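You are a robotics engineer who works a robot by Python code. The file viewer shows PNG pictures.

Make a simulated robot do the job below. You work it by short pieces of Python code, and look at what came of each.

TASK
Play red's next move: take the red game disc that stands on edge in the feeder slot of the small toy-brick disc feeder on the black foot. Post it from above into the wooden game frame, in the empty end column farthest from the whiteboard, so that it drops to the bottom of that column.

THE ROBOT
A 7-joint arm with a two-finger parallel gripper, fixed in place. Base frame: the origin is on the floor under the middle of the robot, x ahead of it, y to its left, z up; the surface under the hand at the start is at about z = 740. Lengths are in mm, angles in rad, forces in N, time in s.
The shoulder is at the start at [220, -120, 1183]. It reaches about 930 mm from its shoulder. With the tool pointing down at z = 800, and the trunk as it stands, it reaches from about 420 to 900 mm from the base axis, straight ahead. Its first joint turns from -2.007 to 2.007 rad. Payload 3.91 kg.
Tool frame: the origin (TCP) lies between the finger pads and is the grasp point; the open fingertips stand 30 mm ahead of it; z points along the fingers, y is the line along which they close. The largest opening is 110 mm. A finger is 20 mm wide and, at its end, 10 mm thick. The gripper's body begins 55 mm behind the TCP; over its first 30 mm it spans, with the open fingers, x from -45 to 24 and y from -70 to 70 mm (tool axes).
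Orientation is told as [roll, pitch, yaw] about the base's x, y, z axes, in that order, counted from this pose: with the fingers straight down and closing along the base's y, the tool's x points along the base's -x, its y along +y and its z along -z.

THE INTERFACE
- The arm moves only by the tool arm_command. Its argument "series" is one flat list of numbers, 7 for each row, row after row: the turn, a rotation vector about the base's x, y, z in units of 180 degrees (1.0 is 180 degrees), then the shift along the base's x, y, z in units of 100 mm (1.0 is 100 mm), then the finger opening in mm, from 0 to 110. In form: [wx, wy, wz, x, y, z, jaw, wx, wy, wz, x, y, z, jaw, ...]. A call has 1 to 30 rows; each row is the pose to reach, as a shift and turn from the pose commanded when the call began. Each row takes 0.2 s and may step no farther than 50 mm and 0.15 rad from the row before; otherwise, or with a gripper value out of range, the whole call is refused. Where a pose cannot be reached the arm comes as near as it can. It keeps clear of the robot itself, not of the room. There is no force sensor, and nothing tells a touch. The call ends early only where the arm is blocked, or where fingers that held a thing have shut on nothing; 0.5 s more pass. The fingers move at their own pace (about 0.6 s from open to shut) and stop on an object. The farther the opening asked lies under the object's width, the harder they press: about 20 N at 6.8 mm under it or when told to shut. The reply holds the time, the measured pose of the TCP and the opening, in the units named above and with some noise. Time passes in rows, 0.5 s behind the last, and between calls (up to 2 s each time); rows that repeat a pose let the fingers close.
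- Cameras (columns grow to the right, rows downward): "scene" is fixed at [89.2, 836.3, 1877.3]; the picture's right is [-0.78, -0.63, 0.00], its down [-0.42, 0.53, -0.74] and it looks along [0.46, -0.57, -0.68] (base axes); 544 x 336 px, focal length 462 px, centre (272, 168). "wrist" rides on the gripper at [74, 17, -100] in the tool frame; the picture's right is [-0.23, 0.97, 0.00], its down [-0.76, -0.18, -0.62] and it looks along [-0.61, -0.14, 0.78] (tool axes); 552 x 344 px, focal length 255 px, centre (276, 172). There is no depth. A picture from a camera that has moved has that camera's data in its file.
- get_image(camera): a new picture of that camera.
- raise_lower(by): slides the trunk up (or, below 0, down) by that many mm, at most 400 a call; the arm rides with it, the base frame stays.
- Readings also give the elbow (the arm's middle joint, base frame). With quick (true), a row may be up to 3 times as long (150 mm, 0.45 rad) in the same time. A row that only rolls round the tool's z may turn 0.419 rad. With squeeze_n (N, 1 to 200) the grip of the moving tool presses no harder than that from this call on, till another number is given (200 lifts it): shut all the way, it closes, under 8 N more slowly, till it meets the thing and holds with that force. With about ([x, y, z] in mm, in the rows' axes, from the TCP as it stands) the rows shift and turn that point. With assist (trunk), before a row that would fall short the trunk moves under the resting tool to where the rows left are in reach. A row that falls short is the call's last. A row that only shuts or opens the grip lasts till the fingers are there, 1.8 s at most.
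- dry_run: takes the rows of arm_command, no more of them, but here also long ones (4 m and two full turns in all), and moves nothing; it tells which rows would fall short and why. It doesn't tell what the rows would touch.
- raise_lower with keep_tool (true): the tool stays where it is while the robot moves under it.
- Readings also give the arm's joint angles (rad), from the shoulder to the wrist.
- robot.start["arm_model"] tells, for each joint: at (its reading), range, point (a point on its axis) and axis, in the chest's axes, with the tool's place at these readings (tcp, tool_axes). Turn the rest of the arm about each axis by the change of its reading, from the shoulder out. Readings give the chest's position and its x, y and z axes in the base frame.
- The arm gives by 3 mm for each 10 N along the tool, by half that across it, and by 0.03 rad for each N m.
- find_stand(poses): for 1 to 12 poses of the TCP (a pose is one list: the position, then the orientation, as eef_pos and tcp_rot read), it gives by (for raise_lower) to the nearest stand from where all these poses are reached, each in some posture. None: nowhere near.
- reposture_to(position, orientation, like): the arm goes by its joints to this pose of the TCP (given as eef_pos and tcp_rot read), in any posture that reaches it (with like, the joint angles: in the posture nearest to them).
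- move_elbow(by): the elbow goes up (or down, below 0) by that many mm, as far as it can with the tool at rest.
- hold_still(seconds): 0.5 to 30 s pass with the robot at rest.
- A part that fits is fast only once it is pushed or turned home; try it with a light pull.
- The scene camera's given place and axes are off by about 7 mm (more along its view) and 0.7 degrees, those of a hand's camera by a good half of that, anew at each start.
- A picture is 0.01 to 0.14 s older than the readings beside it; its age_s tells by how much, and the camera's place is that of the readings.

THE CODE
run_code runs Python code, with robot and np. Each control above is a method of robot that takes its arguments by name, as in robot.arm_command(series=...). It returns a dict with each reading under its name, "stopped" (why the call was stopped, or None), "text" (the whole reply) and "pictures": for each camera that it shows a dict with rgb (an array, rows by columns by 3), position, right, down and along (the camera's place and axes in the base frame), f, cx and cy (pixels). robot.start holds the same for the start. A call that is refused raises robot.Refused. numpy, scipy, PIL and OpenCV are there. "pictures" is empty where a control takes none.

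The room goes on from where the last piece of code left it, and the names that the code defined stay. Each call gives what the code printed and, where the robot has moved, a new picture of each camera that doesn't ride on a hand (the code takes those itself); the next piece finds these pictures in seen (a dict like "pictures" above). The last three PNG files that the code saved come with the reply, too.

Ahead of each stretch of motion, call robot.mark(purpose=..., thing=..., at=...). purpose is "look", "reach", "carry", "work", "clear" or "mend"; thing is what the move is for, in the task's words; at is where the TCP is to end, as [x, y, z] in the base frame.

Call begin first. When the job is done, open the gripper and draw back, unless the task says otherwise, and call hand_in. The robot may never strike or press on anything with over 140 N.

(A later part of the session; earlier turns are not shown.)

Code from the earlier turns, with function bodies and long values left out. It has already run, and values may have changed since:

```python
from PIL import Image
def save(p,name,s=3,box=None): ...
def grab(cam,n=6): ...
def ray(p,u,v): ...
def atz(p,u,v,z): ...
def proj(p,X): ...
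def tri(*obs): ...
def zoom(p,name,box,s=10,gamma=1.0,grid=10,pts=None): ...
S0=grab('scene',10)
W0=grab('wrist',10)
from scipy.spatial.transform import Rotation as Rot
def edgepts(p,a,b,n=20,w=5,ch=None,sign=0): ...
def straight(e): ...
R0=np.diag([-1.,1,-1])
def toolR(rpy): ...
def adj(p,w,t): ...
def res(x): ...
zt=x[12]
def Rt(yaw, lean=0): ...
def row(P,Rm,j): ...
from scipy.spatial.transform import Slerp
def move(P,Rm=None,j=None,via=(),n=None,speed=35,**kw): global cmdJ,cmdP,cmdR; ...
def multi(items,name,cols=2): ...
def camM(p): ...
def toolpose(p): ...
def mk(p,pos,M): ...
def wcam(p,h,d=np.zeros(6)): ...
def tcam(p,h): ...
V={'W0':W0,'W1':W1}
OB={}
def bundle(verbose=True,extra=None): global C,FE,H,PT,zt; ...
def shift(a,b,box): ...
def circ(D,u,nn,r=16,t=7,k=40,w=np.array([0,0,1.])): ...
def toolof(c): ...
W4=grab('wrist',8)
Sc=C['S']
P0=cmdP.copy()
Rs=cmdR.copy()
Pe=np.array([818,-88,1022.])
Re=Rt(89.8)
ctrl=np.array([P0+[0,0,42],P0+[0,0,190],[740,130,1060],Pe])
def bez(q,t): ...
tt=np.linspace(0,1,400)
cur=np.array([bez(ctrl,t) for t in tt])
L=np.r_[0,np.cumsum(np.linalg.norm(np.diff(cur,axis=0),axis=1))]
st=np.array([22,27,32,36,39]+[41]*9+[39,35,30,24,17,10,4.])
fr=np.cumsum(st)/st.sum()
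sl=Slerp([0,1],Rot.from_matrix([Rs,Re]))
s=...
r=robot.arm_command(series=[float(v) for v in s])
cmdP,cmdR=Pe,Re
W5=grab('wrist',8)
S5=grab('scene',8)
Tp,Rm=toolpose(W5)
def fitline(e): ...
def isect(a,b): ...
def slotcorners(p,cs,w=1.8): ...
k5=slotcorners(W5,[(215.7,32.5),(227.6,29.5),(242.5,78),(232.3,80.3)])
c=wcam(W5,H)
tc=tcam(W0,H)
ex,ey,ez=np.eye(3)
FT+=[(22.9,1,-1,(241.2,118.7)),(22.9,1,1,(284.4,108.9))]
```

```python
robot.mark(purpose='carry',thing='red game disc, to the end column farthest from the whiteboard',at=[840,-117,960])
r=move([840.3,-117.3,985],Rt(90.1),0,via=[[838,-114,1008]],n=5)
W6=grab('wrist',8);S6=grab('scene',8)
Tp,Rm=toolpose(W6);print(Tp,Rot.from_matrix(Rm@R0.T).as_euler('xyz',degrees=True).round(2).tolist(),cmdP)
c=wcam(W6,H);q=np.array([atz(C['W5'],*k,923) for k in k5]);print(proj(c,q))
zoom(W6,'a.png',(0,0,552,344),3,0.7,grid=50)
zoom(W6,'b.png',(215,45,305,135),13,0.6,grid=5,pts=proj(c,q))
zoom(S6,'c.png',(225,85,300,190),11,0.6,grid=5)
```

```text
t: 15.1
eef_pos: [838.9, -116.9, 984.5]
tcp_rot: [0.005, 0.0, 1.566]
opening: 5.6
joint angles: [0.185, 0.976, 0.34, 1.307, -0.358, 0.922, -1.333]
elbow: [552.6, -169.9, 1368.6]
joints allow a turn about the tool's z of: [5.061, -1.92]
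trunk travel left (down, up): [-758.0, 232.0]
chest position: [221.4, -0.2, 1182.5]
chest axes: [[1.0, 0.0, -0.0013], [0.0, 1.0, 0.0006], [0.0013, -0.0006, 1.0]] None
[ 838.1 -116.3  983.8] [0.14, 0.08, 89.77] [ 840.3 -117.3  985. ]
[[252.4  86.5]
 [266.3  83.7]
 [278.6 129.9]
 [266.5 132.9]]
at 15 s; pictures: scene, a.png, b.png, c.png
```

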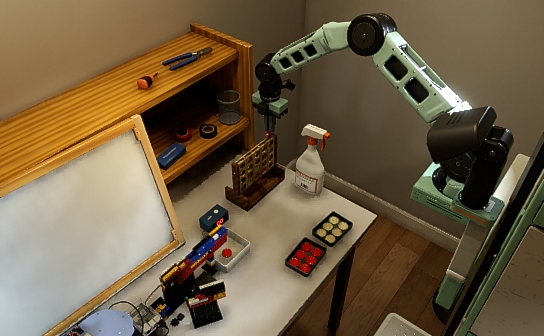

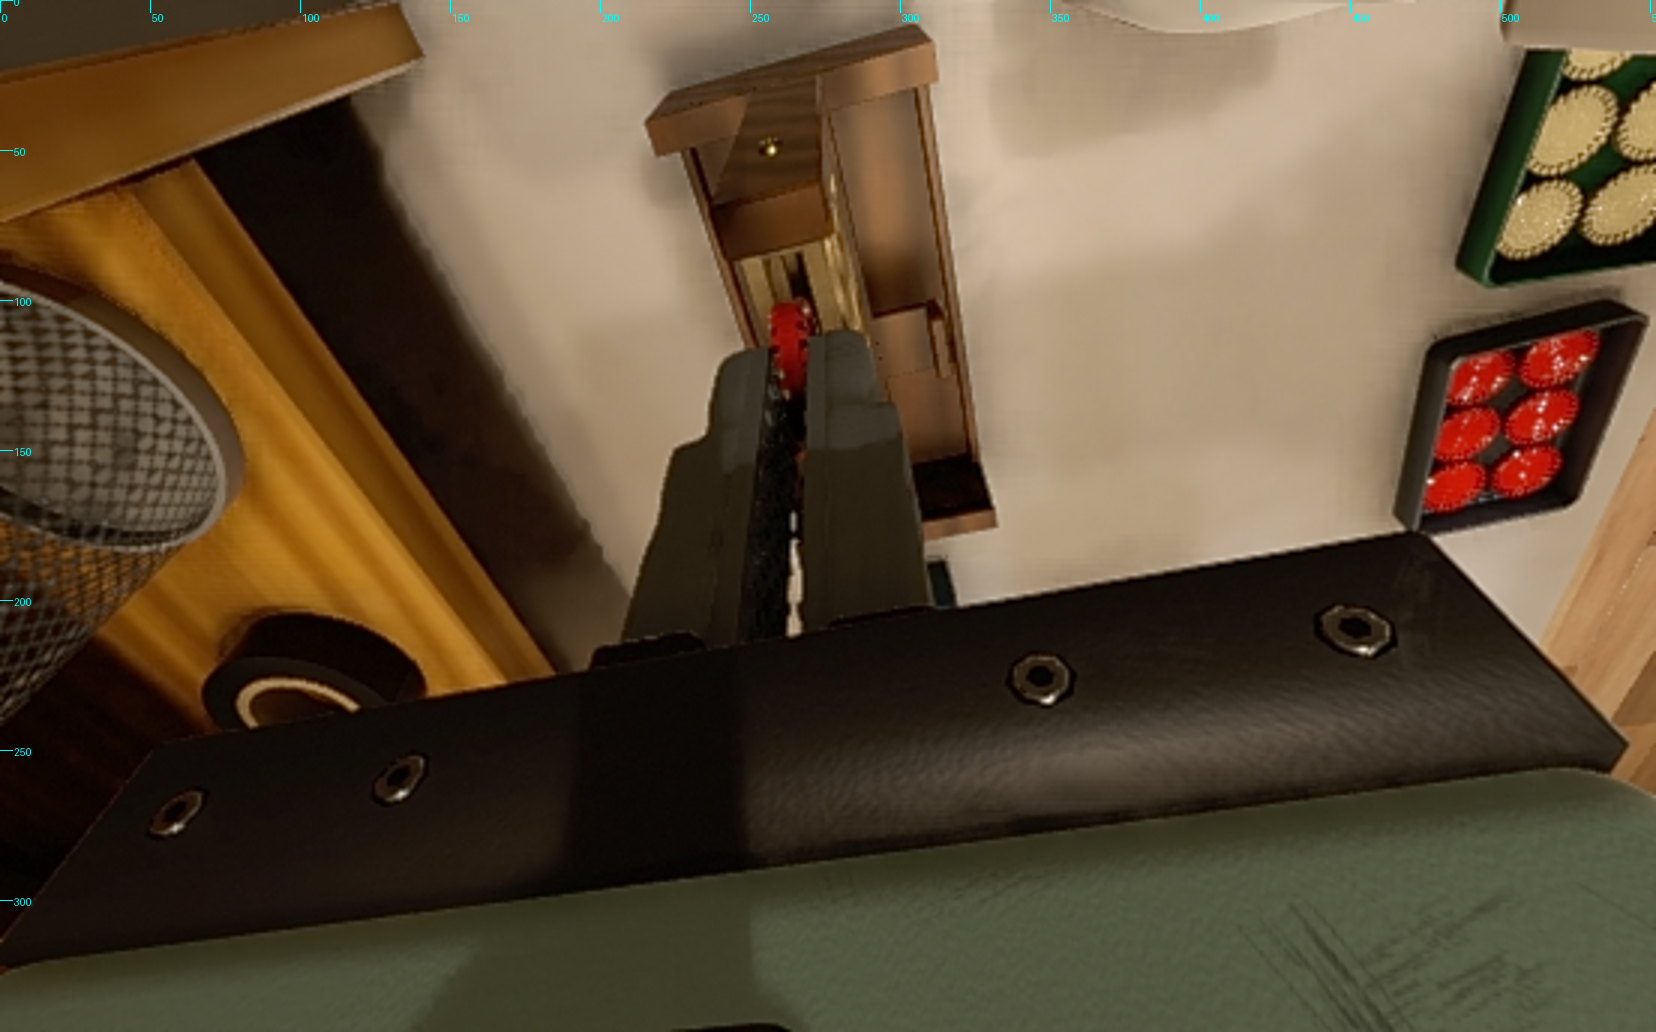

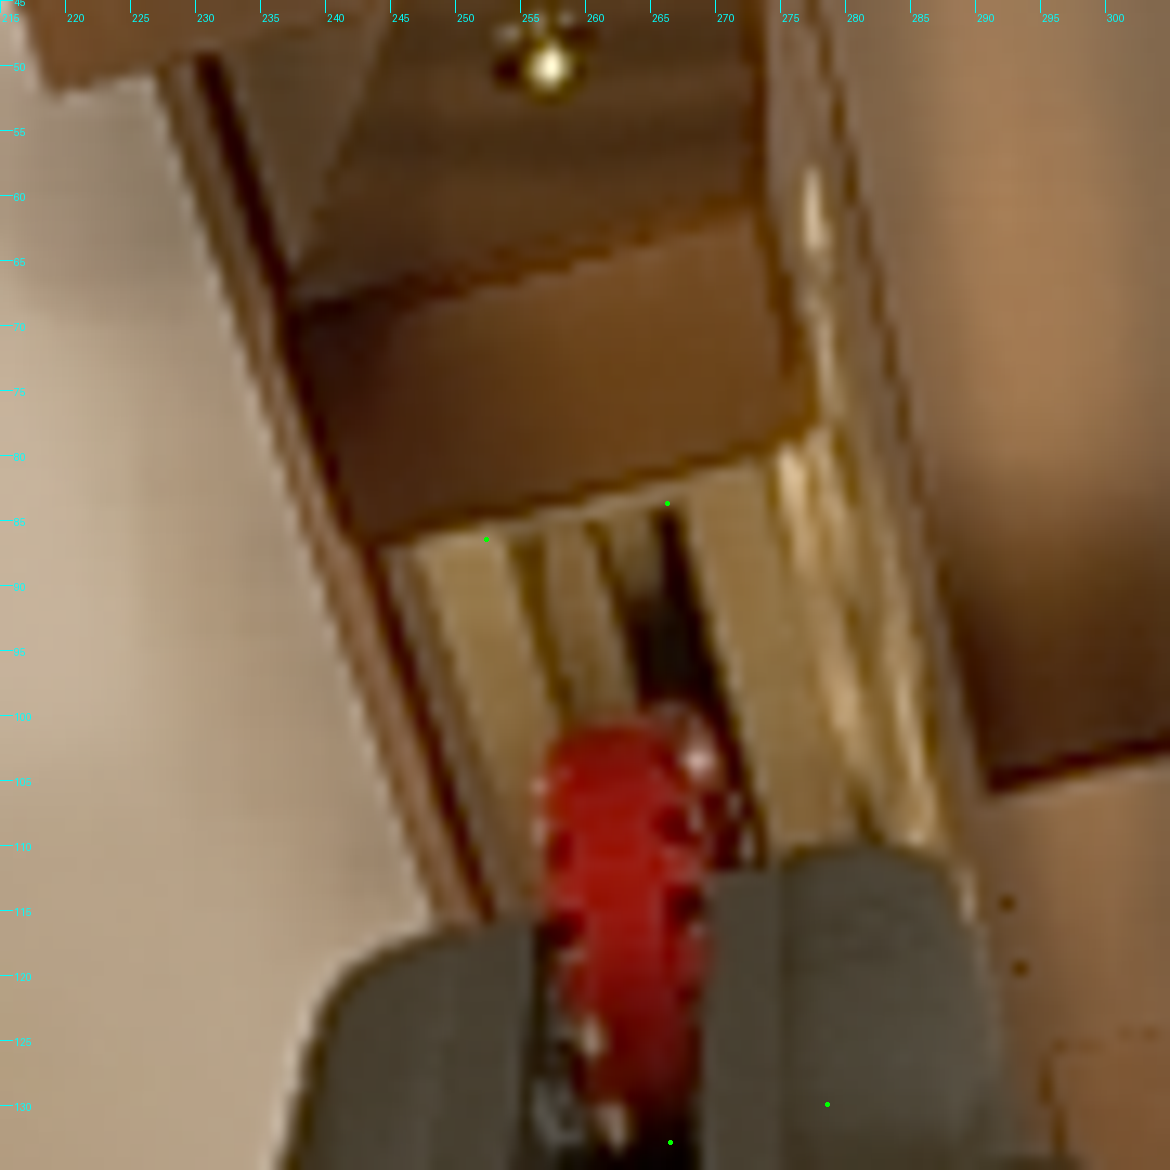

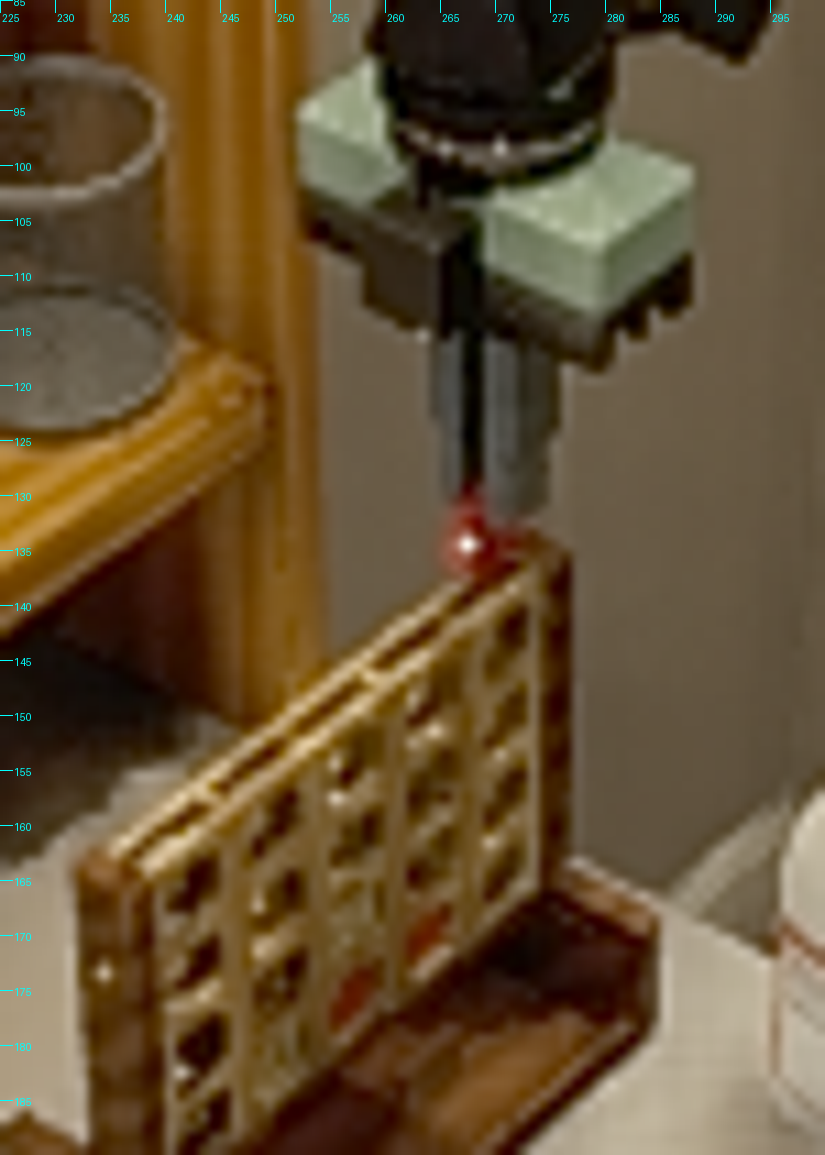

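```python
V['W6']=W6
lL=fitline(edgepts(W6,(254,88),(257.6,98.5),n=12,w=1.3));lR=fitline(edgepts(W6,(267.6,85.5),(273.6,109),n=20,w=1.5));lN=fitline(edgepts(W6,(246,86.3),(272,80.3),n=20,w=1.2))
print(isect(lL,[0,1,-86.6]),isect(lR,[0,1,-83.6]))
k6=np.array([isect(lL,[0,1,-86.6]),isect(lR,[0,1,-83.6])])
OB['sA']=({'W5':tuple(k5[0]),'W6':tuple(k6[0])},None);OB['sB']=({'W5':tuple(k5[1]),'W6':tuple(k6[1])},None)
OB['post'][0]['W6']=(257.6,74)
OB['basecor']=({'W5':(312.5,148),'W6':(332.6,175)},None)
OB['slider']=({'W5':(269.4,76),'W6':(291.3,106.4)},None)
OB['postL']=({'W5':(204,33),'W6':(242,87.5)},None)
for i,k in zip((8,9,10,11,12,13),[(493,126),(520,118.7),(488.5,145),(514,138.7),(484.3,162.5),(508.7,157)]):
    if i%2: OB['p%d'%i][0]['W6']=k
bundle(False)
for n in('sA','sB','post','div','basecor','slider','postL'):print(n,PT[n],[np.round(proj(C[v],PT[n])-uv,1).tolist() for v,uv in OB[n][0].items()])
zs=(PT['sA'][2]+PT['sB'][2])/2
Tp,Rm=toolof(C['W6']);print(Tp)
tc=tcam(W0,H)
for z in(zs-2,zs,zs+2):
    q=np.array([atz(C['W6'],*k,z) for k in k6]);q5=np.array([atz(C['W5'],*k,z) for k in k5]);cen=q.mean(0)+q5.mean(0)-q5[:2].mean(0)
    print(z,cen,'tool',(Rm.T@(cen-Tp)).round(2).tolist(),np.linalg.norm(q[0]-q[1]))
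q=np.array([atz(C['W6'],*isect(lR,[0,1,-v]),zs) for v in(85,110)]);d=q[1]-q[0];print(np.degrees(np.arctan2(d[1],d[0])))
print('finger corners',atz(tc,256.2,115.8,30),atz(tc,269.3,112.2,30))
multi([(W6,(245,92,285,142),13,proj(tc,circ(np.array([-2.5,0.2,36.2]),ex,ey,w=ez))),(W6,(245,92,285,142),13),(W5,(245,92,285,142),13),(W4,(245,92,285,142),13)],'a.png')
```

```text
[253.7  86.6] [267.2  83.6]
cost 37.706817985632156 S [-0.54, 0.01, -0.21] [-15.2   6.2  21.4] H [-0.4, 0.01, 0.11] [-5.6  3.2  1. ] [740.2   8.4   0.8   9.9  30. ]
[[0.5, -0.0], [0.2, 0.3], [0.1, 0.3], [0.2, -0.5], [-0.7, 0.3], [0.8, 0.0], [-0.1, -0.2], [-0.6, 0.2], [-0.8, 0.2], [0.1, -0.4], [0.3, -0.2]]
sA [ 843.3 -132.2  925.7] [[0.0, -0.0], [-0.0, 0.0]]
sB [ 834.8 -131.7  924.5] [[-0.1, 0.0], [0.1, -0.0]]
post [ 839.3 -138.4  924. ] [[0.4, -0.2], [0.1, -0.0], [-0.4, 0.2]]
div [839.7 -96.  922.4] [[-0.0, 0.0], [0.3, 0.1]]
basecor [789.8  65.2 792.5] [[0.3, -0.2], [-0.3, 0.2]]
slider [827.2 -55.7 795.4] [[-0.1, 0.1], [0.1, -0.1]]
postL [ 850.3 -134.   927.8] [[0.2, -0.1], [-0.1, 0.1]]
[ 838.4 -116.2  983.9]
923.0889756875617 [ 839.3 -114.3  923.1] tool [-2.04, -1.12, 60.86] 8.73810213885795
925.0889756875617 [ 839.1 -115.1  925.1] tool [-1.21, -0.85, 58.86] 8.628857195610859
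927.0889756875617 [ 838.8 -115.9  927.1] tool [-0.37, -0.58, 56.86] 8.519612252363656
90.46254339023409
finger corners [ 9.4 -3.8 30. ] [ 9.8  3.7 30. ]
at 15 s; pictures: a.png
```

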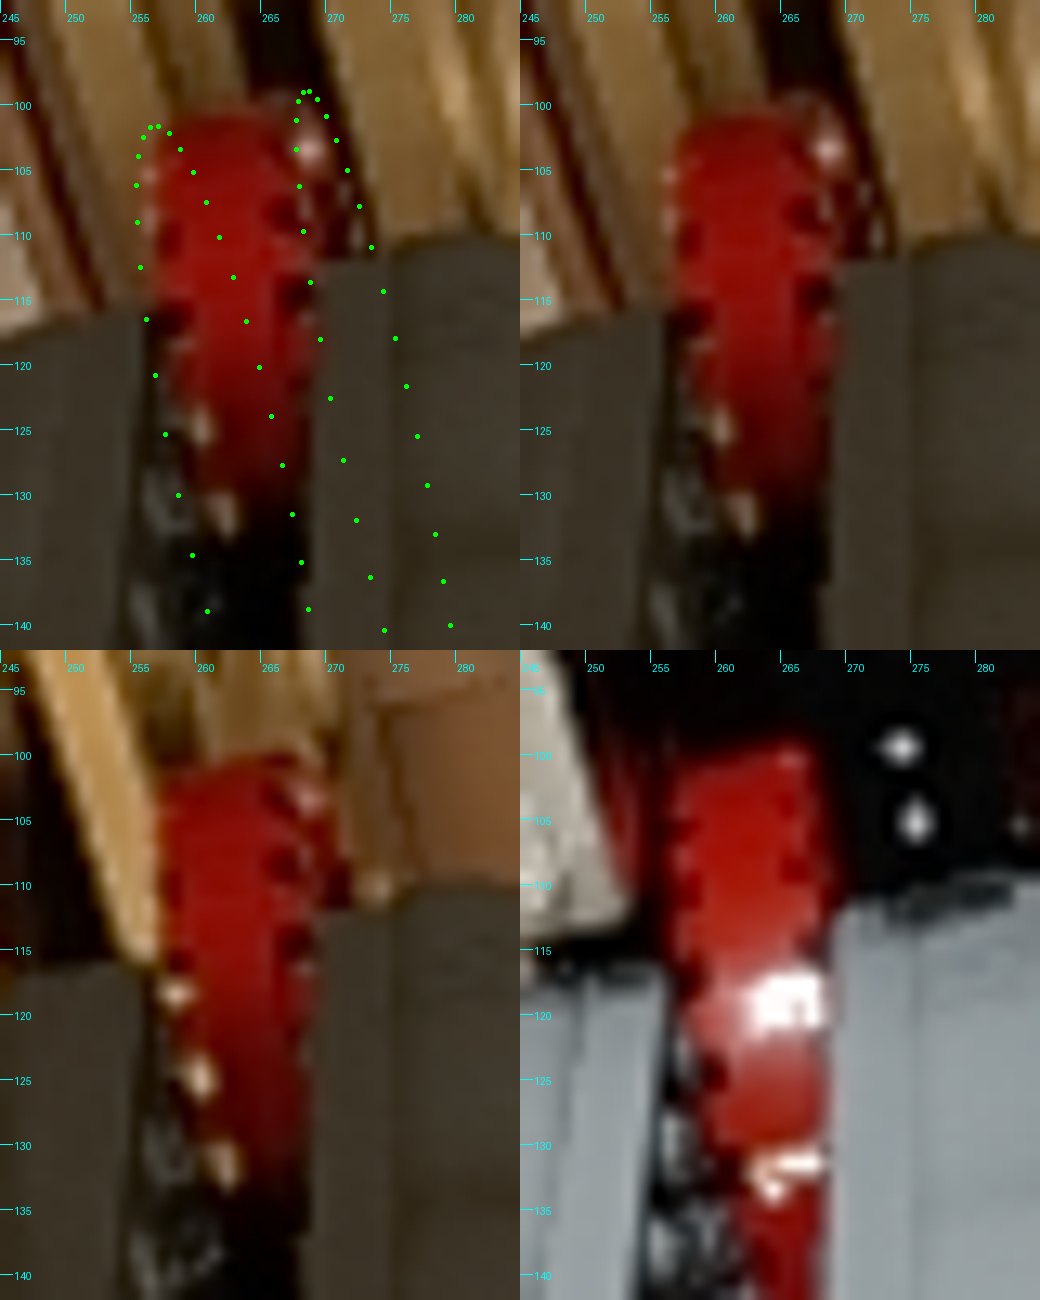

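```python
Wn=grab('wrist',4);print('drift',shift(W6,Wn,(235,55,280,95)))
r=move(cmdP+[1.1,-1.0,-5.5],Rt(90.3),0,via=[cmdP+[1.1,-1.0,-2]],n=3)
def check(name):
    W=grab('wrist',8);V_[name]=W
    Tp,Rm=toolpose(W);print(Tp,Rot.from_matrix(Rm@R0.T).as_euler('xyz',degrees=True).round(2).tolist(),cmdP)
    c=wcam(W,H);q=np.array([atz(C['W6'],*k,924.5) for k in k6]);pr=proj(c,q);print(pr)
    zoom(W,'b.png',(225,55,300,130),15,0.6,grid=5,pts=pr);return W
V_={}
W7=check('W7');print(shift(W6,W7,(238,62,278,92)))
```

```text
drift [-0.0, -0.0]
t: 16.2
eef_pos: [841.7, -116.4, 979.4]
tcp_rot: [0.003, 0.002, 1.578]
opening: 5.6
joint angles: [0.185, 0.986, 0.34, 1.299, -0.363, 0.918, -1.34]
elbow: [555.7, -170.4, 1365.5]
joints allow a turn about the tool's z of: [5.061, -1.92]
trunk travel left (down, up): [-758.0, 232.0]
chest position: [221.4, -0.1, 1182.5]
chest axes: [[1.0, 0.0, -0.0013], [0.0, 1.0, 0.0005], [0.0013, -0.0005, 1.0]] None
[ 839.9 -116.   979.6] [0.23, 0.11, 90.46] [ 841.4 -118.3  979.5]
[[255.8  88.1]
 [269.6  85.2]]
[2.7699999809265137, 2.0299999713897705]
at 16 s; pictures: scene, b.png
```

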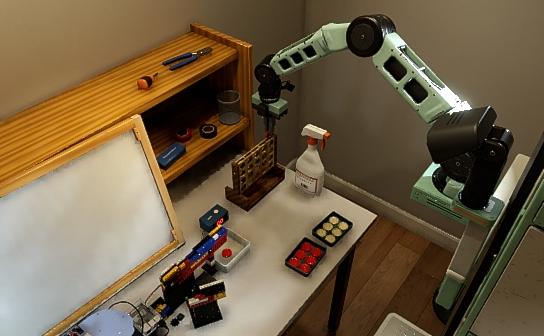

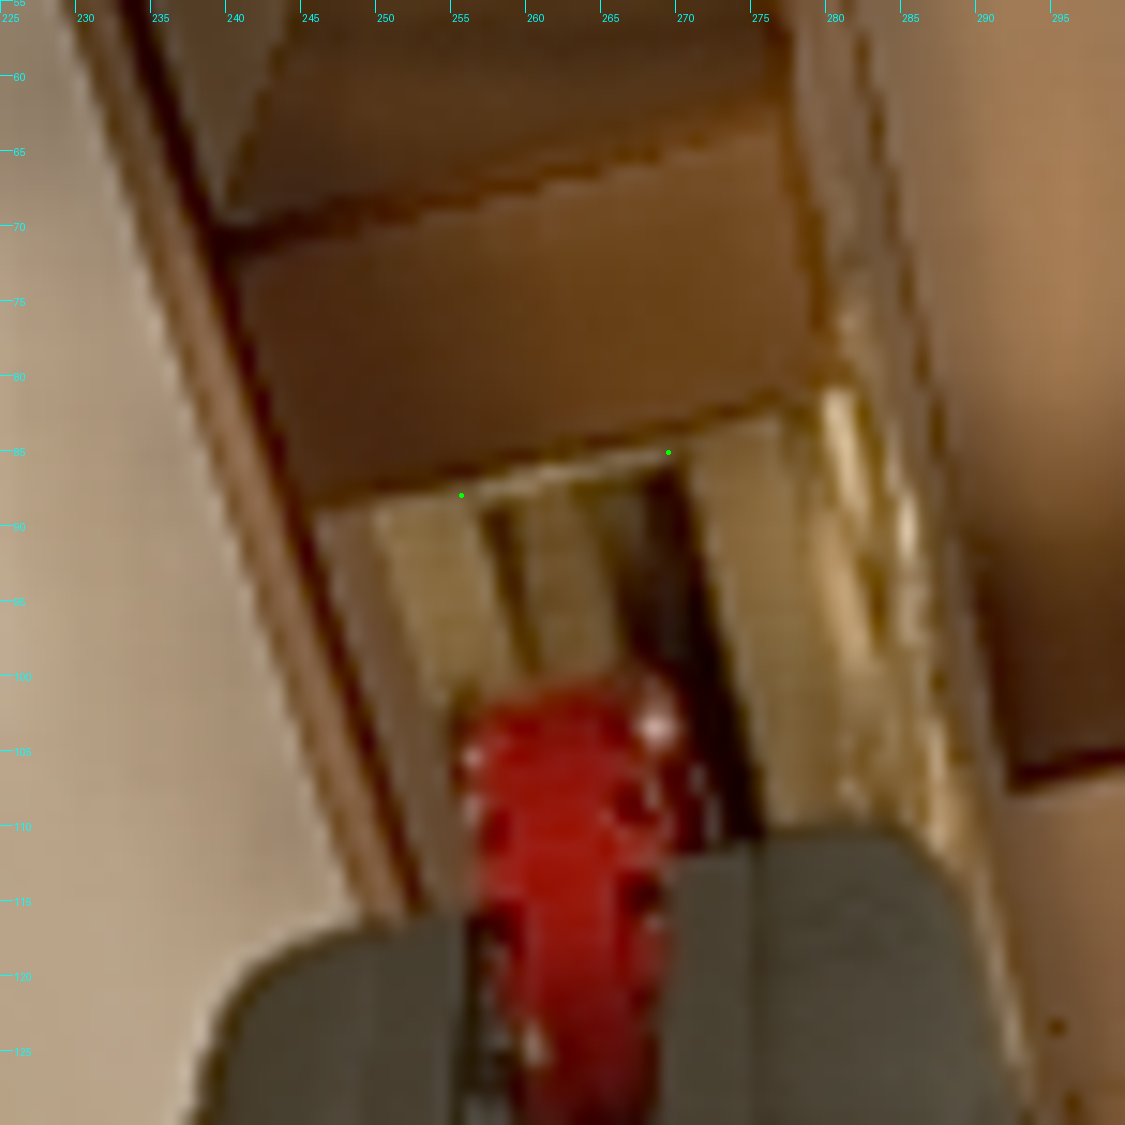

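```python
def slot_in_tool(W,kk,zs=(922.5,924.5,926.5)):
    c=wcam(W,H);Tp,Rm=toolpose(W)
    for z in zs:
        q=np.array([atz(c,*k,z) for k in kk]);q5=np.array([atz(C['W5'],*k,z) for k in k5]);cen=q.mean(0)+q5.mean(0)-q5[:2].mean(0)
        print(z,cen,'tool',(Rm.T@(cen-Tp)).round(2).tolist(),np.linalg.norm(q[0]-q[1]))
lL=fitline(edgepts(W7,(257,90),(259.6,98.5),n=12,w=1.3));lR=fitline(edgepts(W7,(270.8,88),(275.8,109),n=20,w=1.5))
k7=np.array([isect(lL,[0,1,-88.8]),isect(lR,[0,1,-85.9])]);print(k7)
slot_in_tool(W7,k7)
c=wcam(W7,H);Tp,Rm=toolpose(W7)
print([(Rm.T@(atz(c,*isect(lR,[0,1,-v]),924.5)-Tp)).round(2).tolist() for v in(86,110)])
```

```text
[[256.6  88.8]
 [270.7  85.9]]
922.5 [ 838.9 -113.4  922.5] tool [-2.65, 0.75, 57.09] 8.920411390949186
924.5 [ 838.7 -114.3  924.5] tool [-1.79, 1.0, 55.09] 8.806247989246996
926.5 [ 838.4 -115.1  926.5] tool [-0.93, 1.25, 53.09] 8.692084587544809
[[14.87, 5.49, 55.14], [-1.16, 5.33, 55.11]]
at 16 s; pictures: none, as the robot has not moved
```

```python
r=move(cmdP+[-0.8,-0.7,-6],Rt(90.2),0,via=[cmdP+[-1.0,-0.9,-1]],n=4)
W8=check('W8');sh=shift(W7,W8,(240,64,280,94));print(sh,'disc',shift(W7,W8,(257,103,270,128)))
slot_in_tool(W8,k7+sh)
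```

```text
t: 17.3
eef_pos: [839.7, -116.3, 973.7]
tcp_rot: [0.003, 0.002, 1.578]
opening: 5.6
joint angles: [0.185, 0.991, 0.339, 1.306, -0.365, 0.908, -1.34]
elbow: [557.3, -171.6, 1362.8]
joints allow a turn about the tool's z of: [5.061, -1.92]
trunk travel left (down, up): [-758.0, 232.0]
chest position: [221.4, -0.2, 1182.5]
chest axes: [[1.0, 0.0, -0.0013], [0.0, 1.0, 0.0006], [0.0013, -0.0006, 1.0]] None
[ 838.5 -116.6  974.1] [0.3, 0.03, 90.35] [ 840.6 -119.   973.5]
[[253.1  92.8]
 [267.3  89.9]]
[-1.8600000143051147, 5.320000171661377] disc [-0.2800000011920929, 0.17000000178813934]
922.5 [ 838.7 -113.   922.5] tool [-3.62, -0.46, 51.56] 8.727969681952375
924.5 [ 838.4 -113.9  924.5] tool [-2.72, -0.19, 49.57] 8.61212648835838
926.5 [ 838.2 -114.8  926.5] tool [-1.82, 0.09, 47.57] 8.496283294764384
at 17 s; pictures: scene, b.png
```

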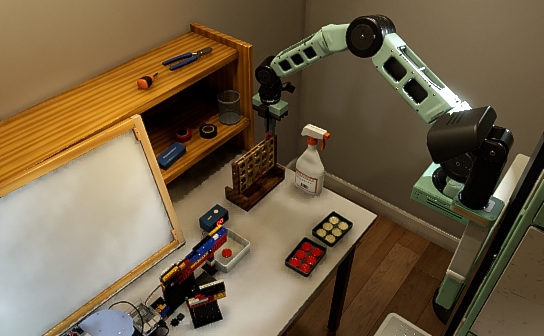

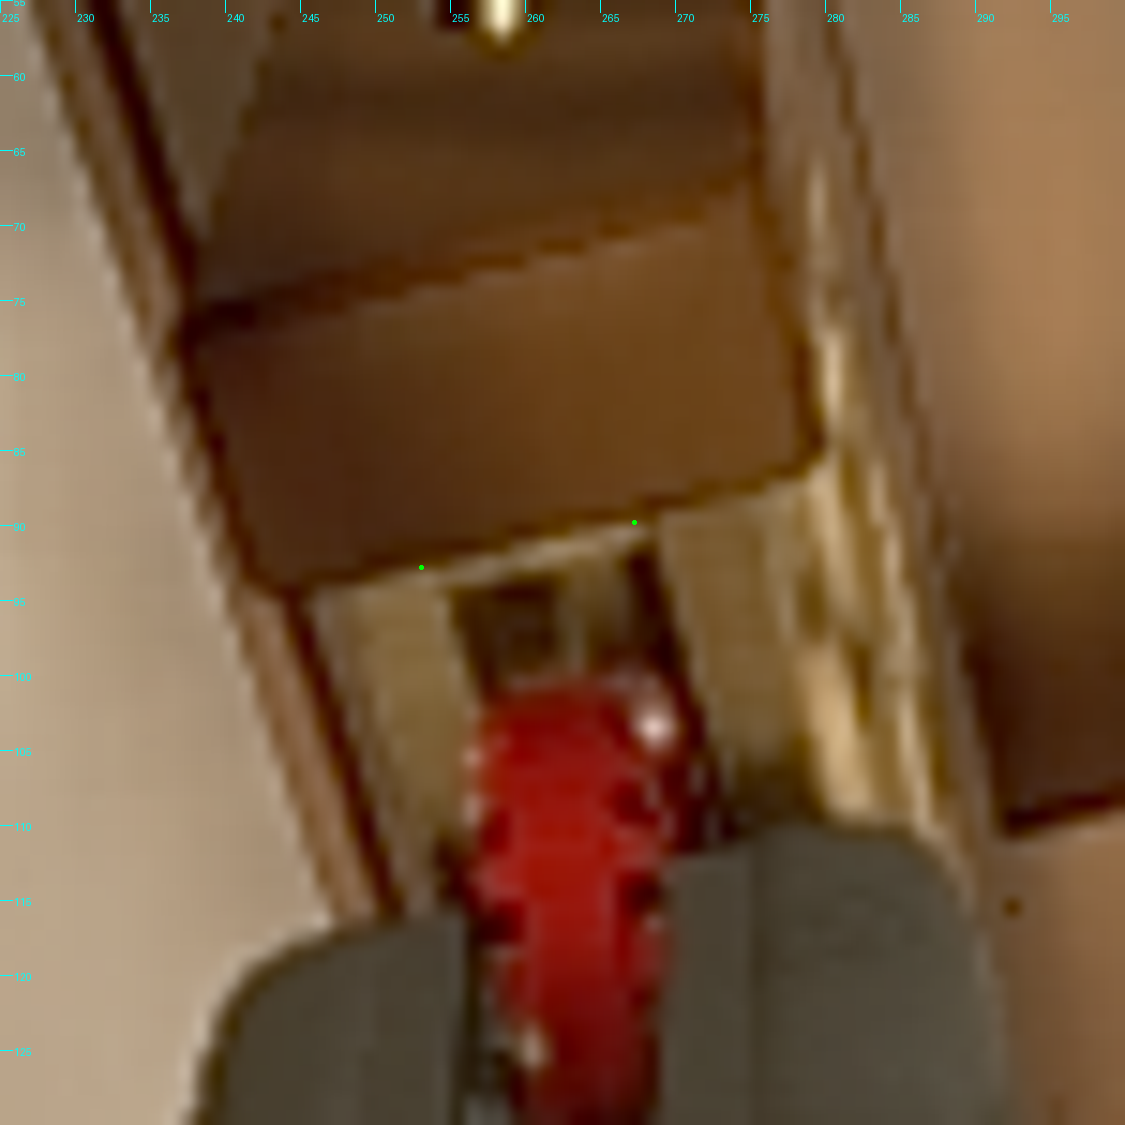

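```python
r=move(cmdP+[0.3,0,-15],n=5)
W9=check('W9');print('disc',shift(W8,W9,(257,110,270,128)))
S9=grab('scene',8);zoom(S9,'c.png',(225,95,300,200),11,0.6,grid=5)
```

```text
t: 18.7
eef_pos: [840.8, -118.3, 956.4]
tcp_rot: [0.003, 0.003, 1.578]
opening: 5.6
joint angles: [0.182, 1.021, 0.332, 1.299, -0.372, 0.883, -1.337]
elbow: [561.5, -170.8, 1349.7]
joints allow a turn about the tool's z of: [5.061, -1.92]
trunk travel left (down, up): [-758.0, 232.0]
chest position: [221.4, -0.2, 1182.5]
chest axes: [[1.0, 0.0, -0.0013], [0.0, 1.0, 0.0006], [0.0013, -0.0006, 1.0]] None
[ 839.1 -118.7  957.4] [0.3, 0.17, 90.36] [ 840.9 -119.   958.5]
[[253.5 107.8]
 [268.9 104.7]]
disc [0.009999999776482582, 0.5]
at 19 s; pictures: scene, b.png, c.png
```

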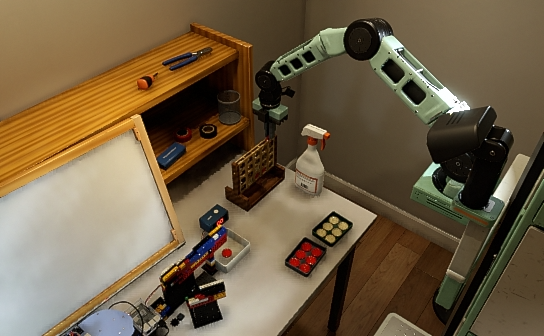

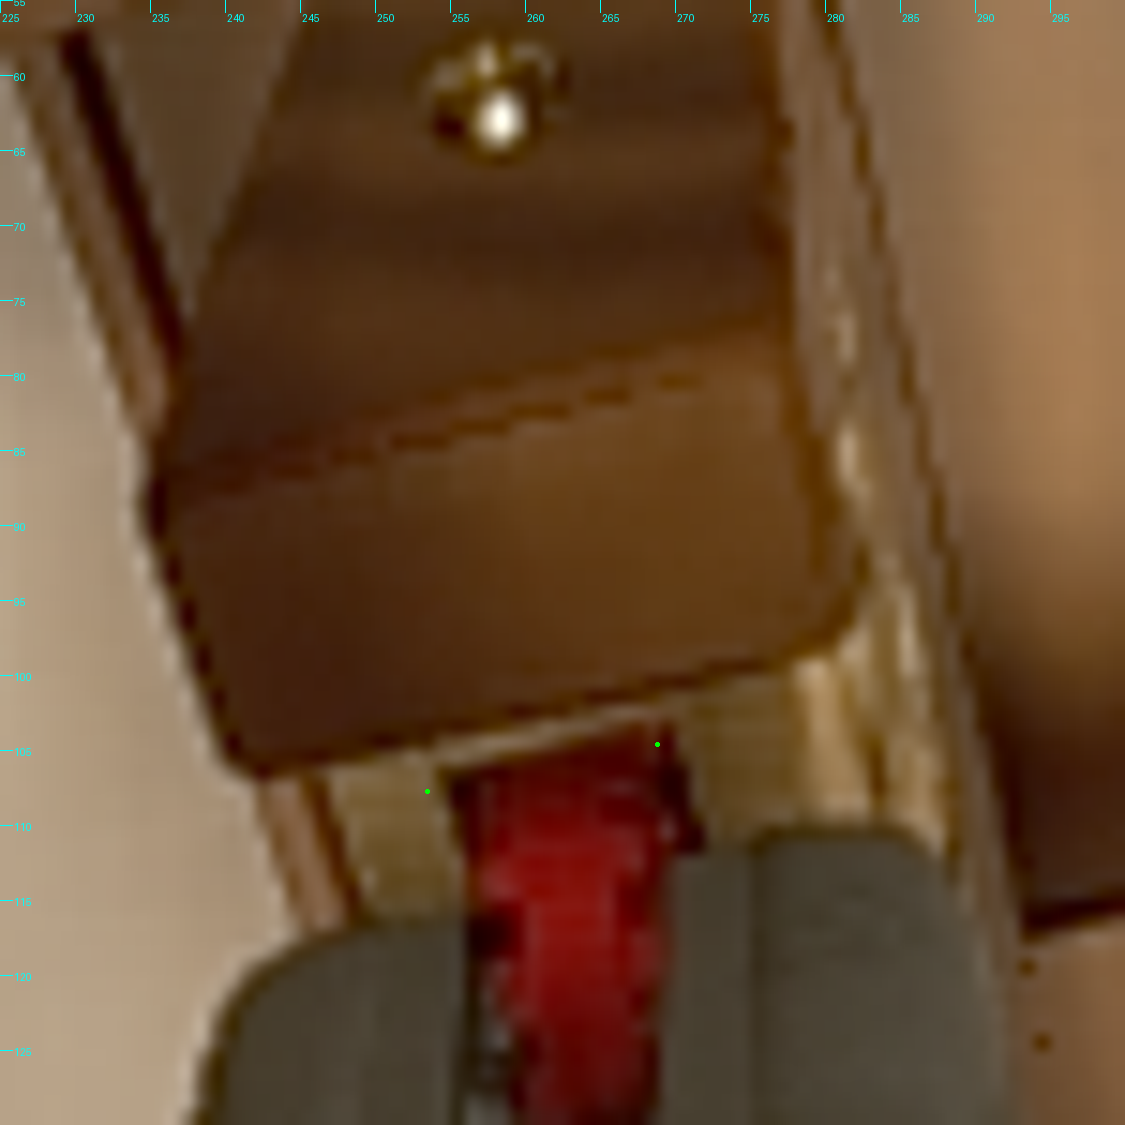

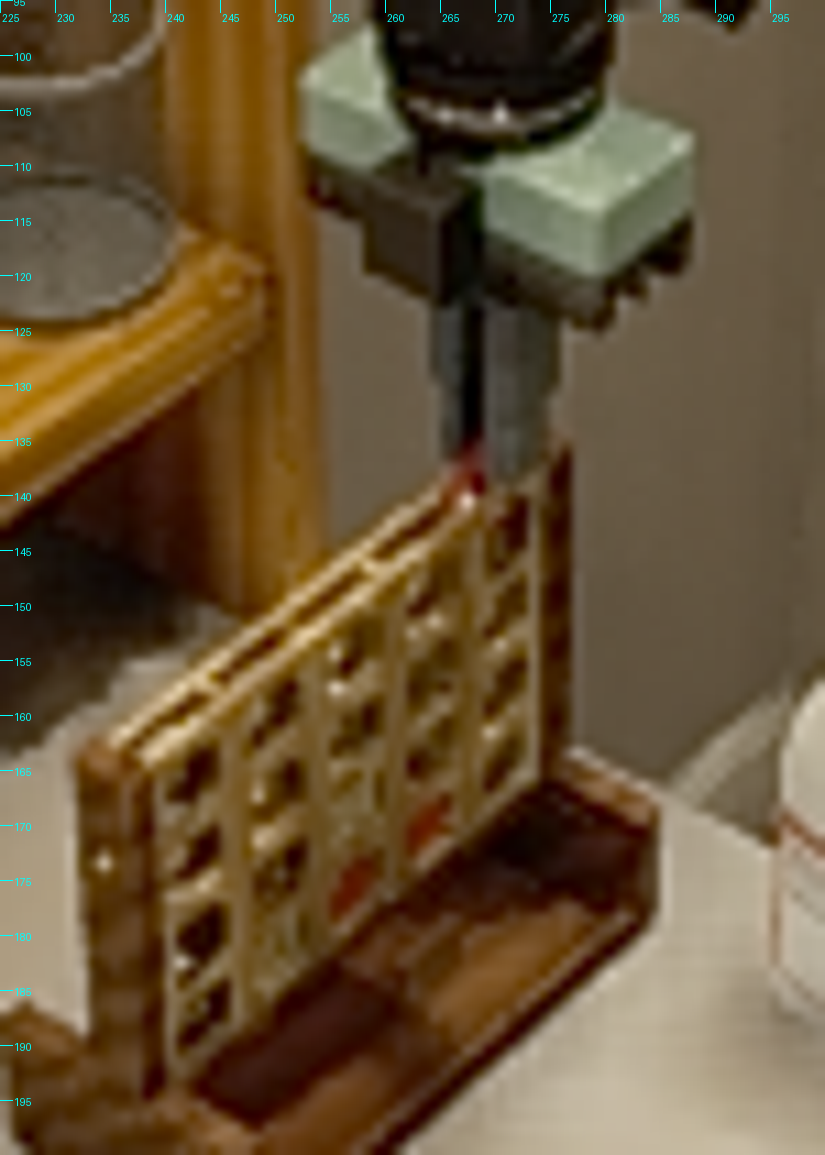

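```python
Pe=cmdP+[-45,15,130]
robot.mark(purpose='clear',thing='red game disc in the end column of the wooden game frame',at=[float(v) for v in Pe])
s=row(cmdP,cmdR,24)
for d,j in[([0,0,5],30),([0,0,20],38),([-4,1,45],46),([-15,5,75],54),([-30,10,104],60),([-41,14,123],60),([-45,15,130],60)]: s+=row(cmdP+d,cmdR,j)
r=robot.arm_command(series=[float(v) for v in s]);cmdP=Pe;cmdJ=60;print(r['text'],r['stopped'])
S10=grab('scene',10);W10=grab('wrist',8)
multi([(S0,(220,125,295,215),9),(S10,(220,125,295,215),9)],'a.png')
zoom(W10,'b.png',(0,0,552,344),3,0.7,grid=50)
multi([(S0,(150,195,260,336),6),(S10,(150,195,260,336),6)],'c.png')
```

```text
t: 21.2
eef_pos: [794.2, -104.8, 1090.9]
tcp_rot: [0.001, -0.004, 1.575]
opening: 59.7
joint angles: [0.222, 0.721, 0.394, 1.477, -0.302, 1.007, -1.33]
elbow: [494.9, -166.2, 1449.6]
joints allow a turn about the tool's z of: [5.236, -2.094]
trunk travel left (down, up): [-758.0, 232.0]
chest position: [221.2, -0.1, 1182.5]
chest axes: [[1.0, 0.0, -0.0011], [0.0, 1.0, 0.0005], [0.0011, -0.0005, 1.0]] None
at 21 s; pictures: scene, a.png, b.png, c.png
```

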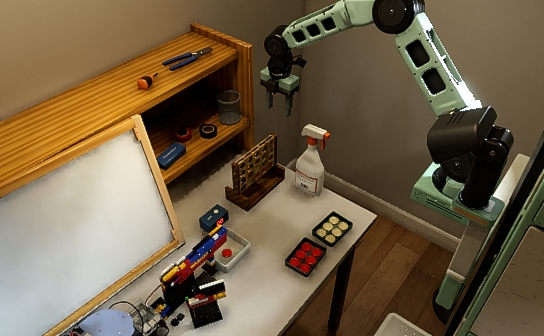

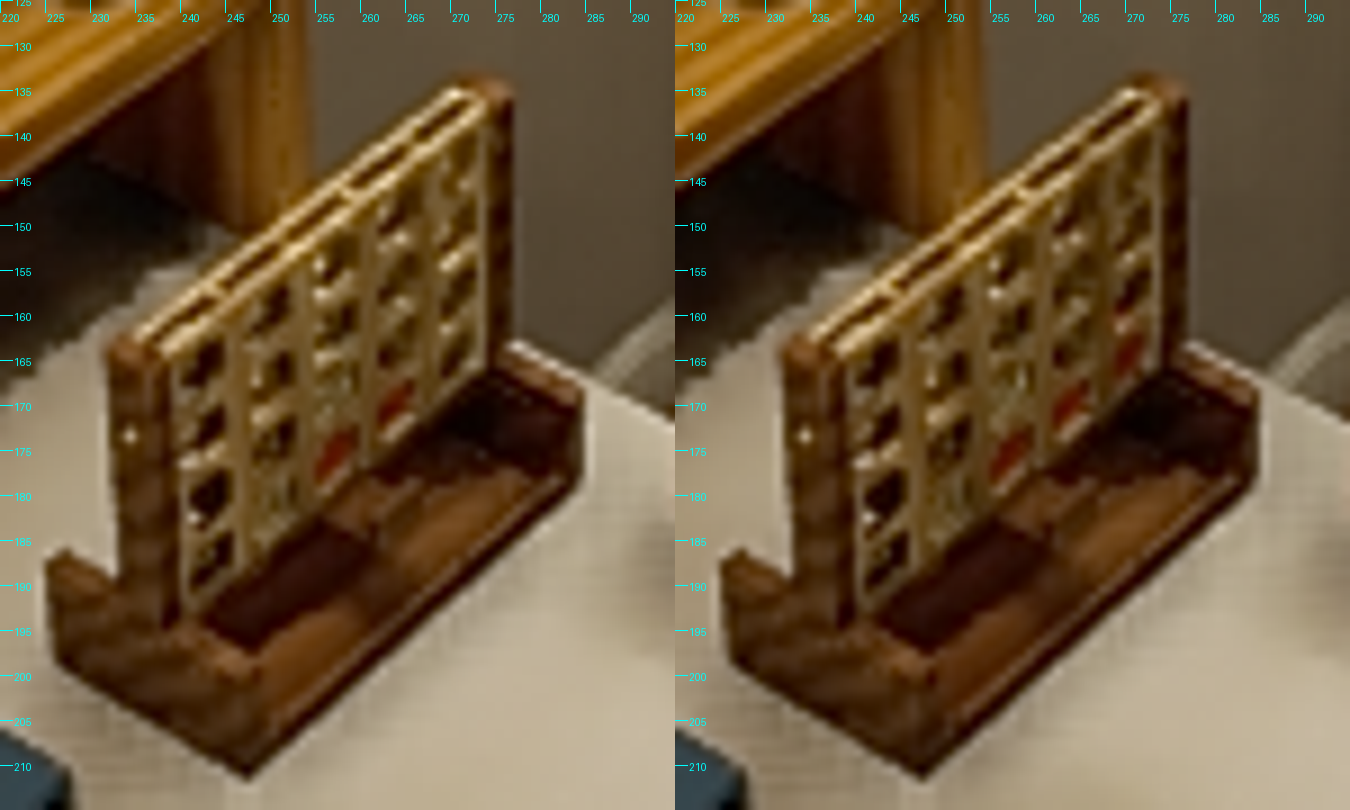

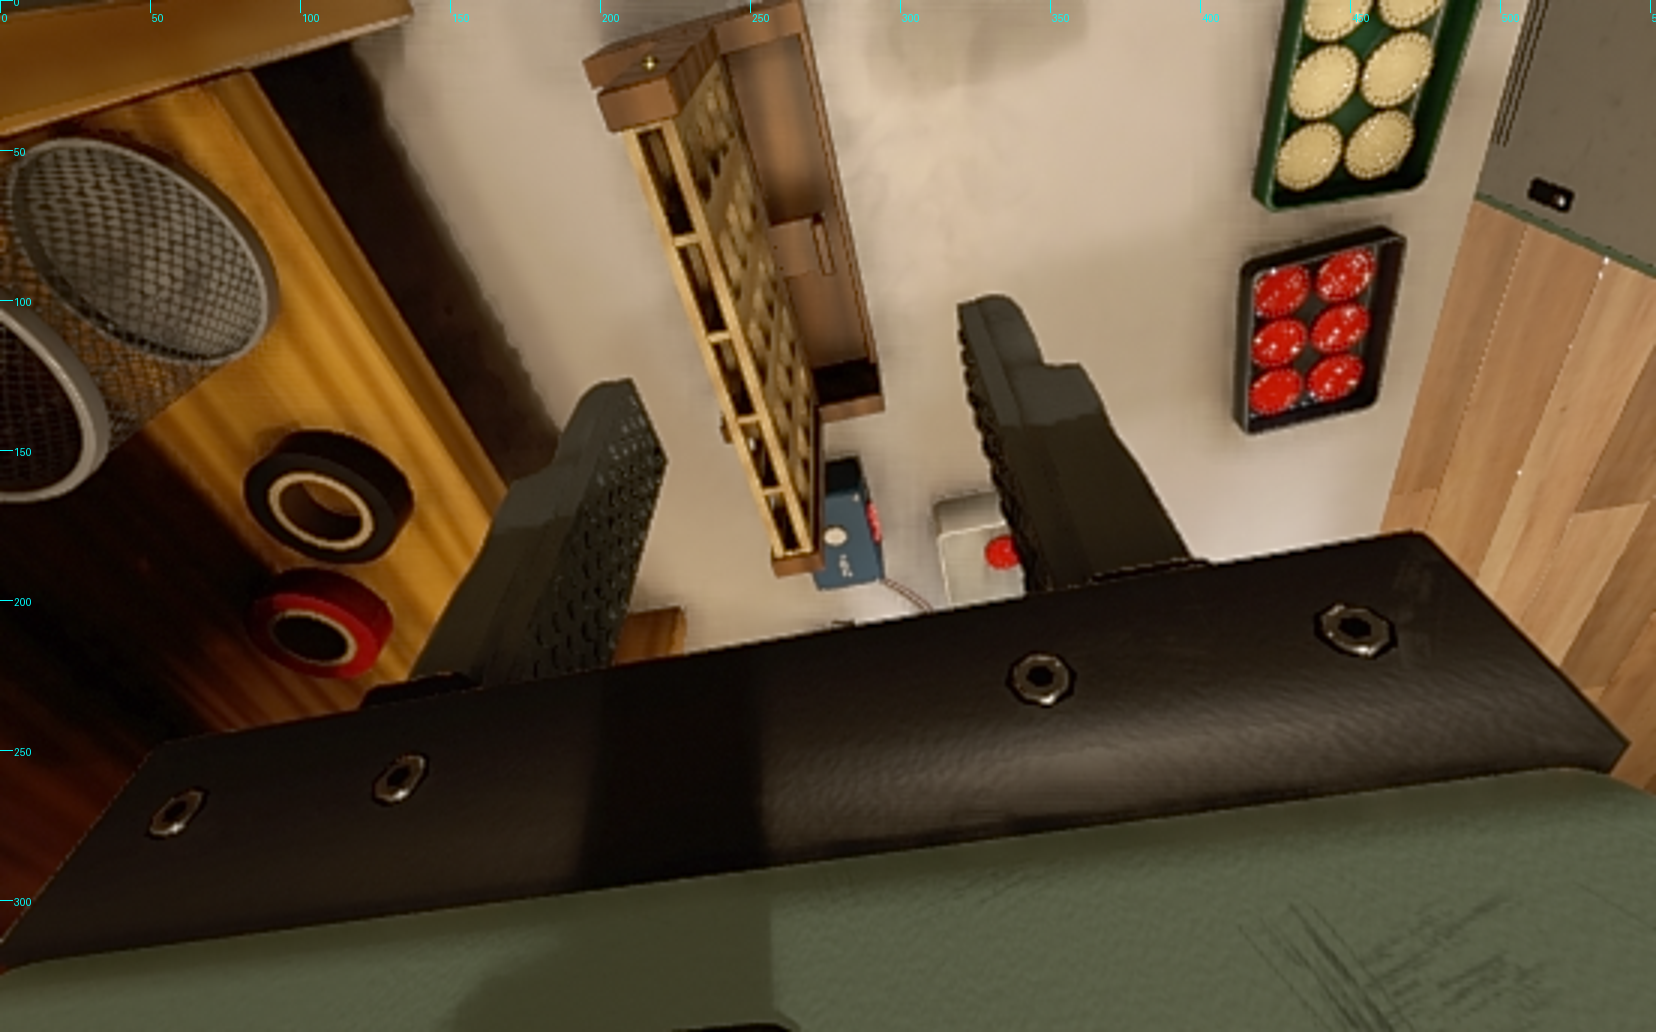

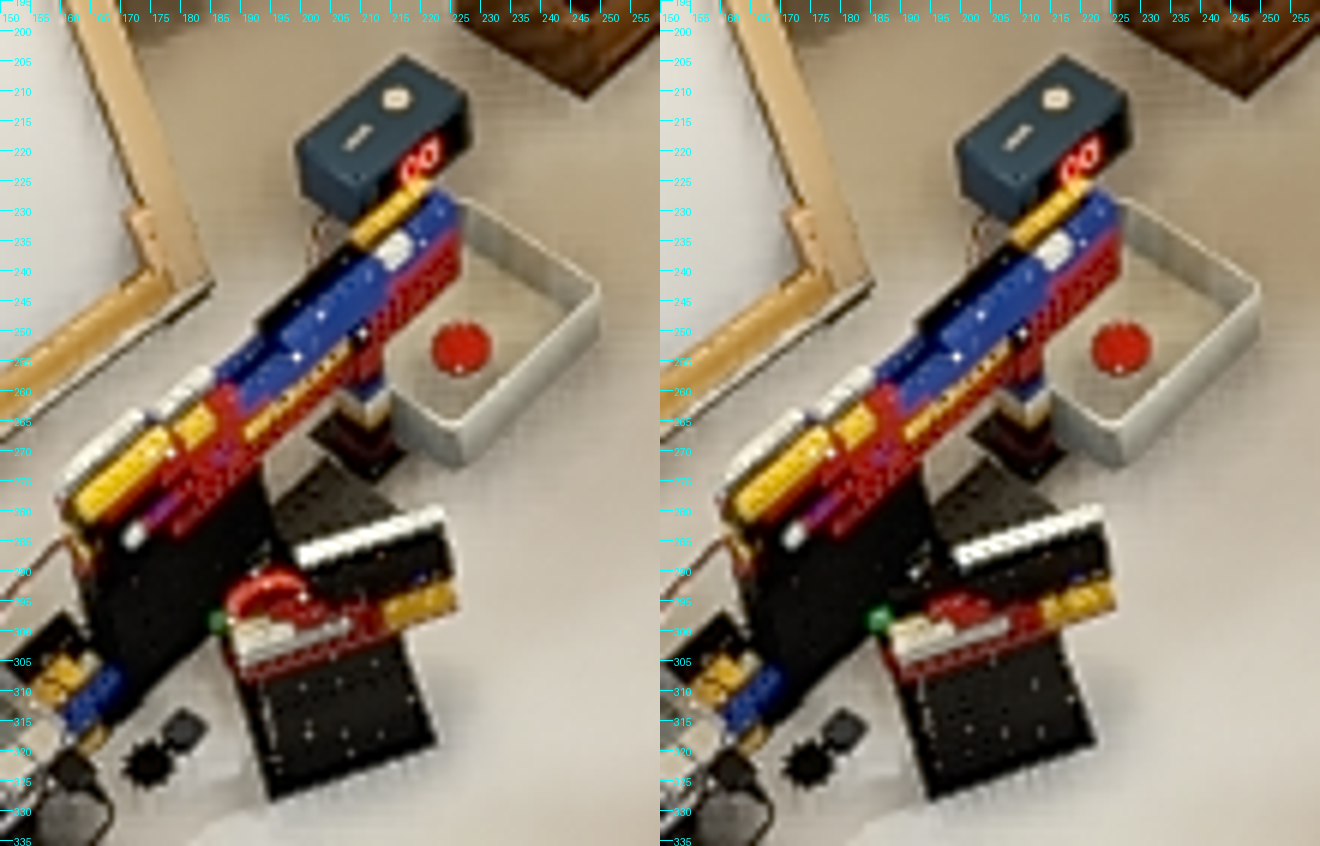

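```python
S11=grab('scene',20)
multi([(S0,(250,142,282,185),20),(S11,(250,142,282,185),20)],'a.png')
a=np.asarray(S11['rgb'],float);red=(a[...,0]-1.7*a[...,1])
for box in[(254,171,261,181),(261,165,267,175),(267,154,274,169)]:
    w=np.clip(red[box[1]:box[3],box[0]:box[2]]-10,0,None);yy,xx=np.mgrid[box[1]:box[3],box[0]:box[2]]+.5
    uv=((w*xx).sum()/w.sum(),(w*yy).sum()/w.sum());o,d=ray(C['S'],*uv);print(np.round(uv,1),o+d*(835.5-o[0])/d[0])
d=np.abs(np.asarray(S11['rgb'])-np.asarray(S0['rgb'])).mean(2);Image.fromarray(np.clip(d*4,0,255).astype(np.uint8)).resize((1088,672)).save('b.png')
```

```text
[257.4 176. ] [835.5 -43.5 802.4]
[263.9 170.1] [835.5 -79.3 804.6]
[270.3 163.1] [ 835.5 -115.4  812.3]
at 21 s; pictures: a.png, b.png
```

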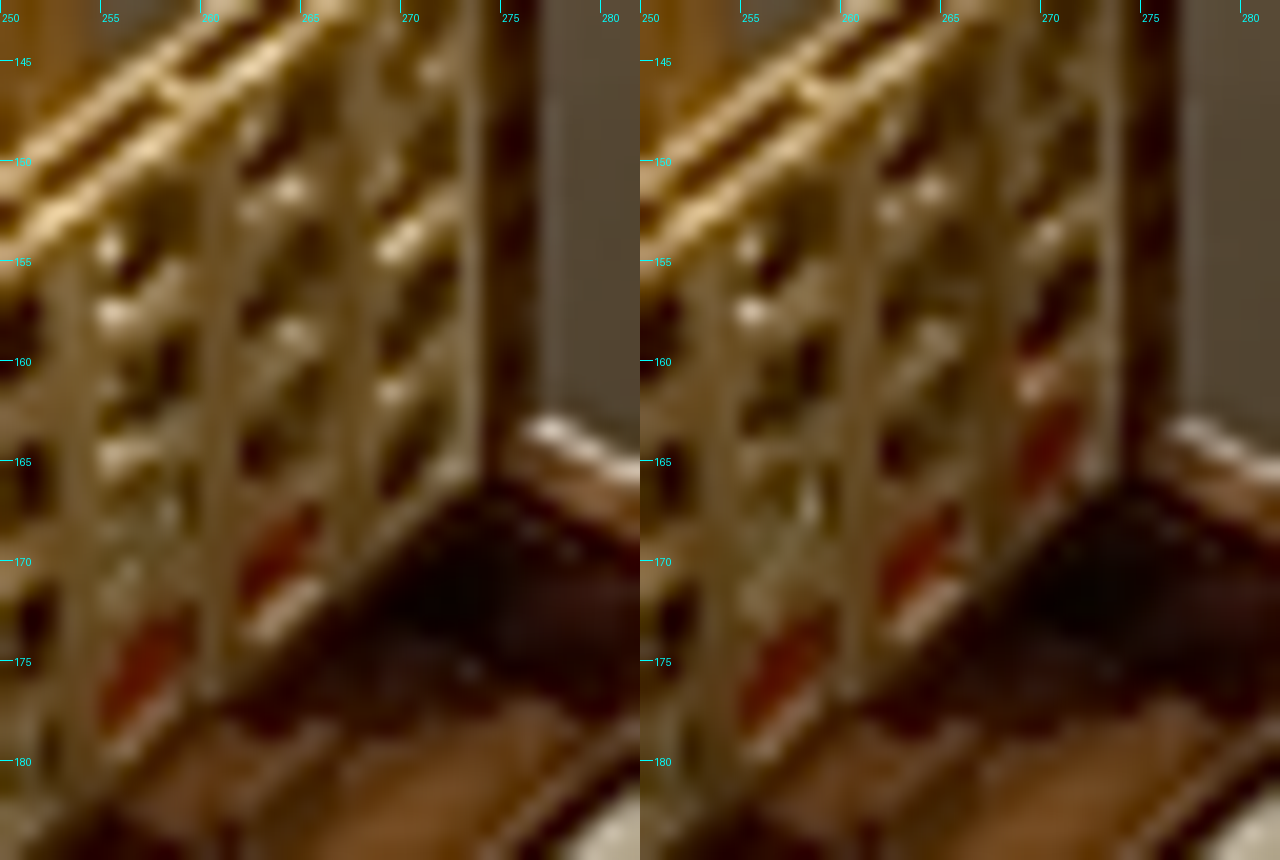

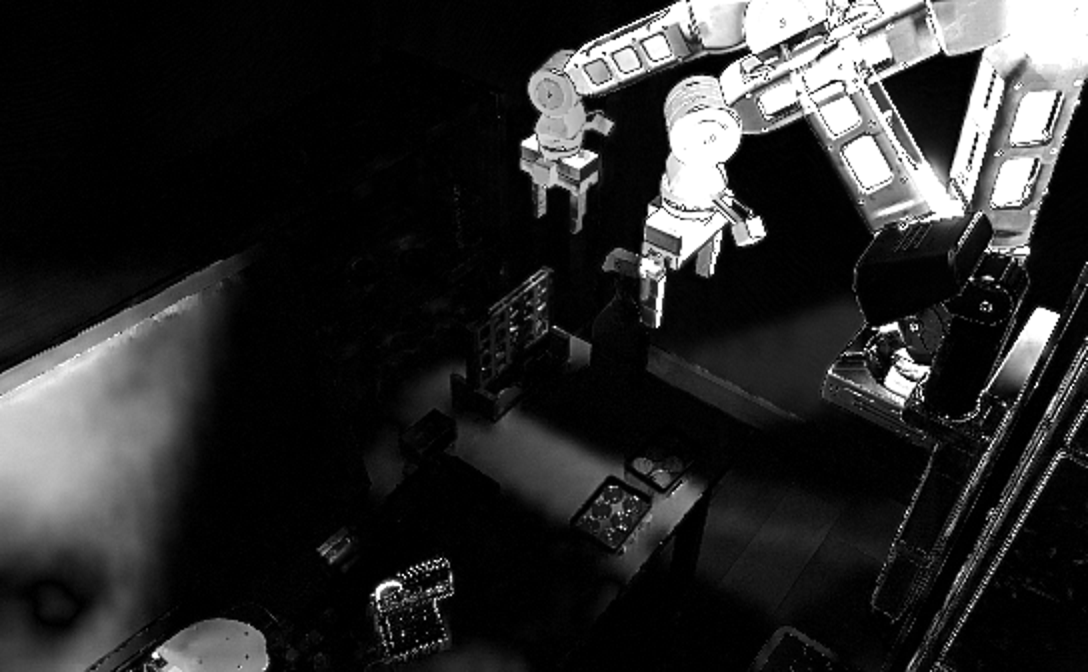

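Request:
hand_in()

```text
Handed in.
```

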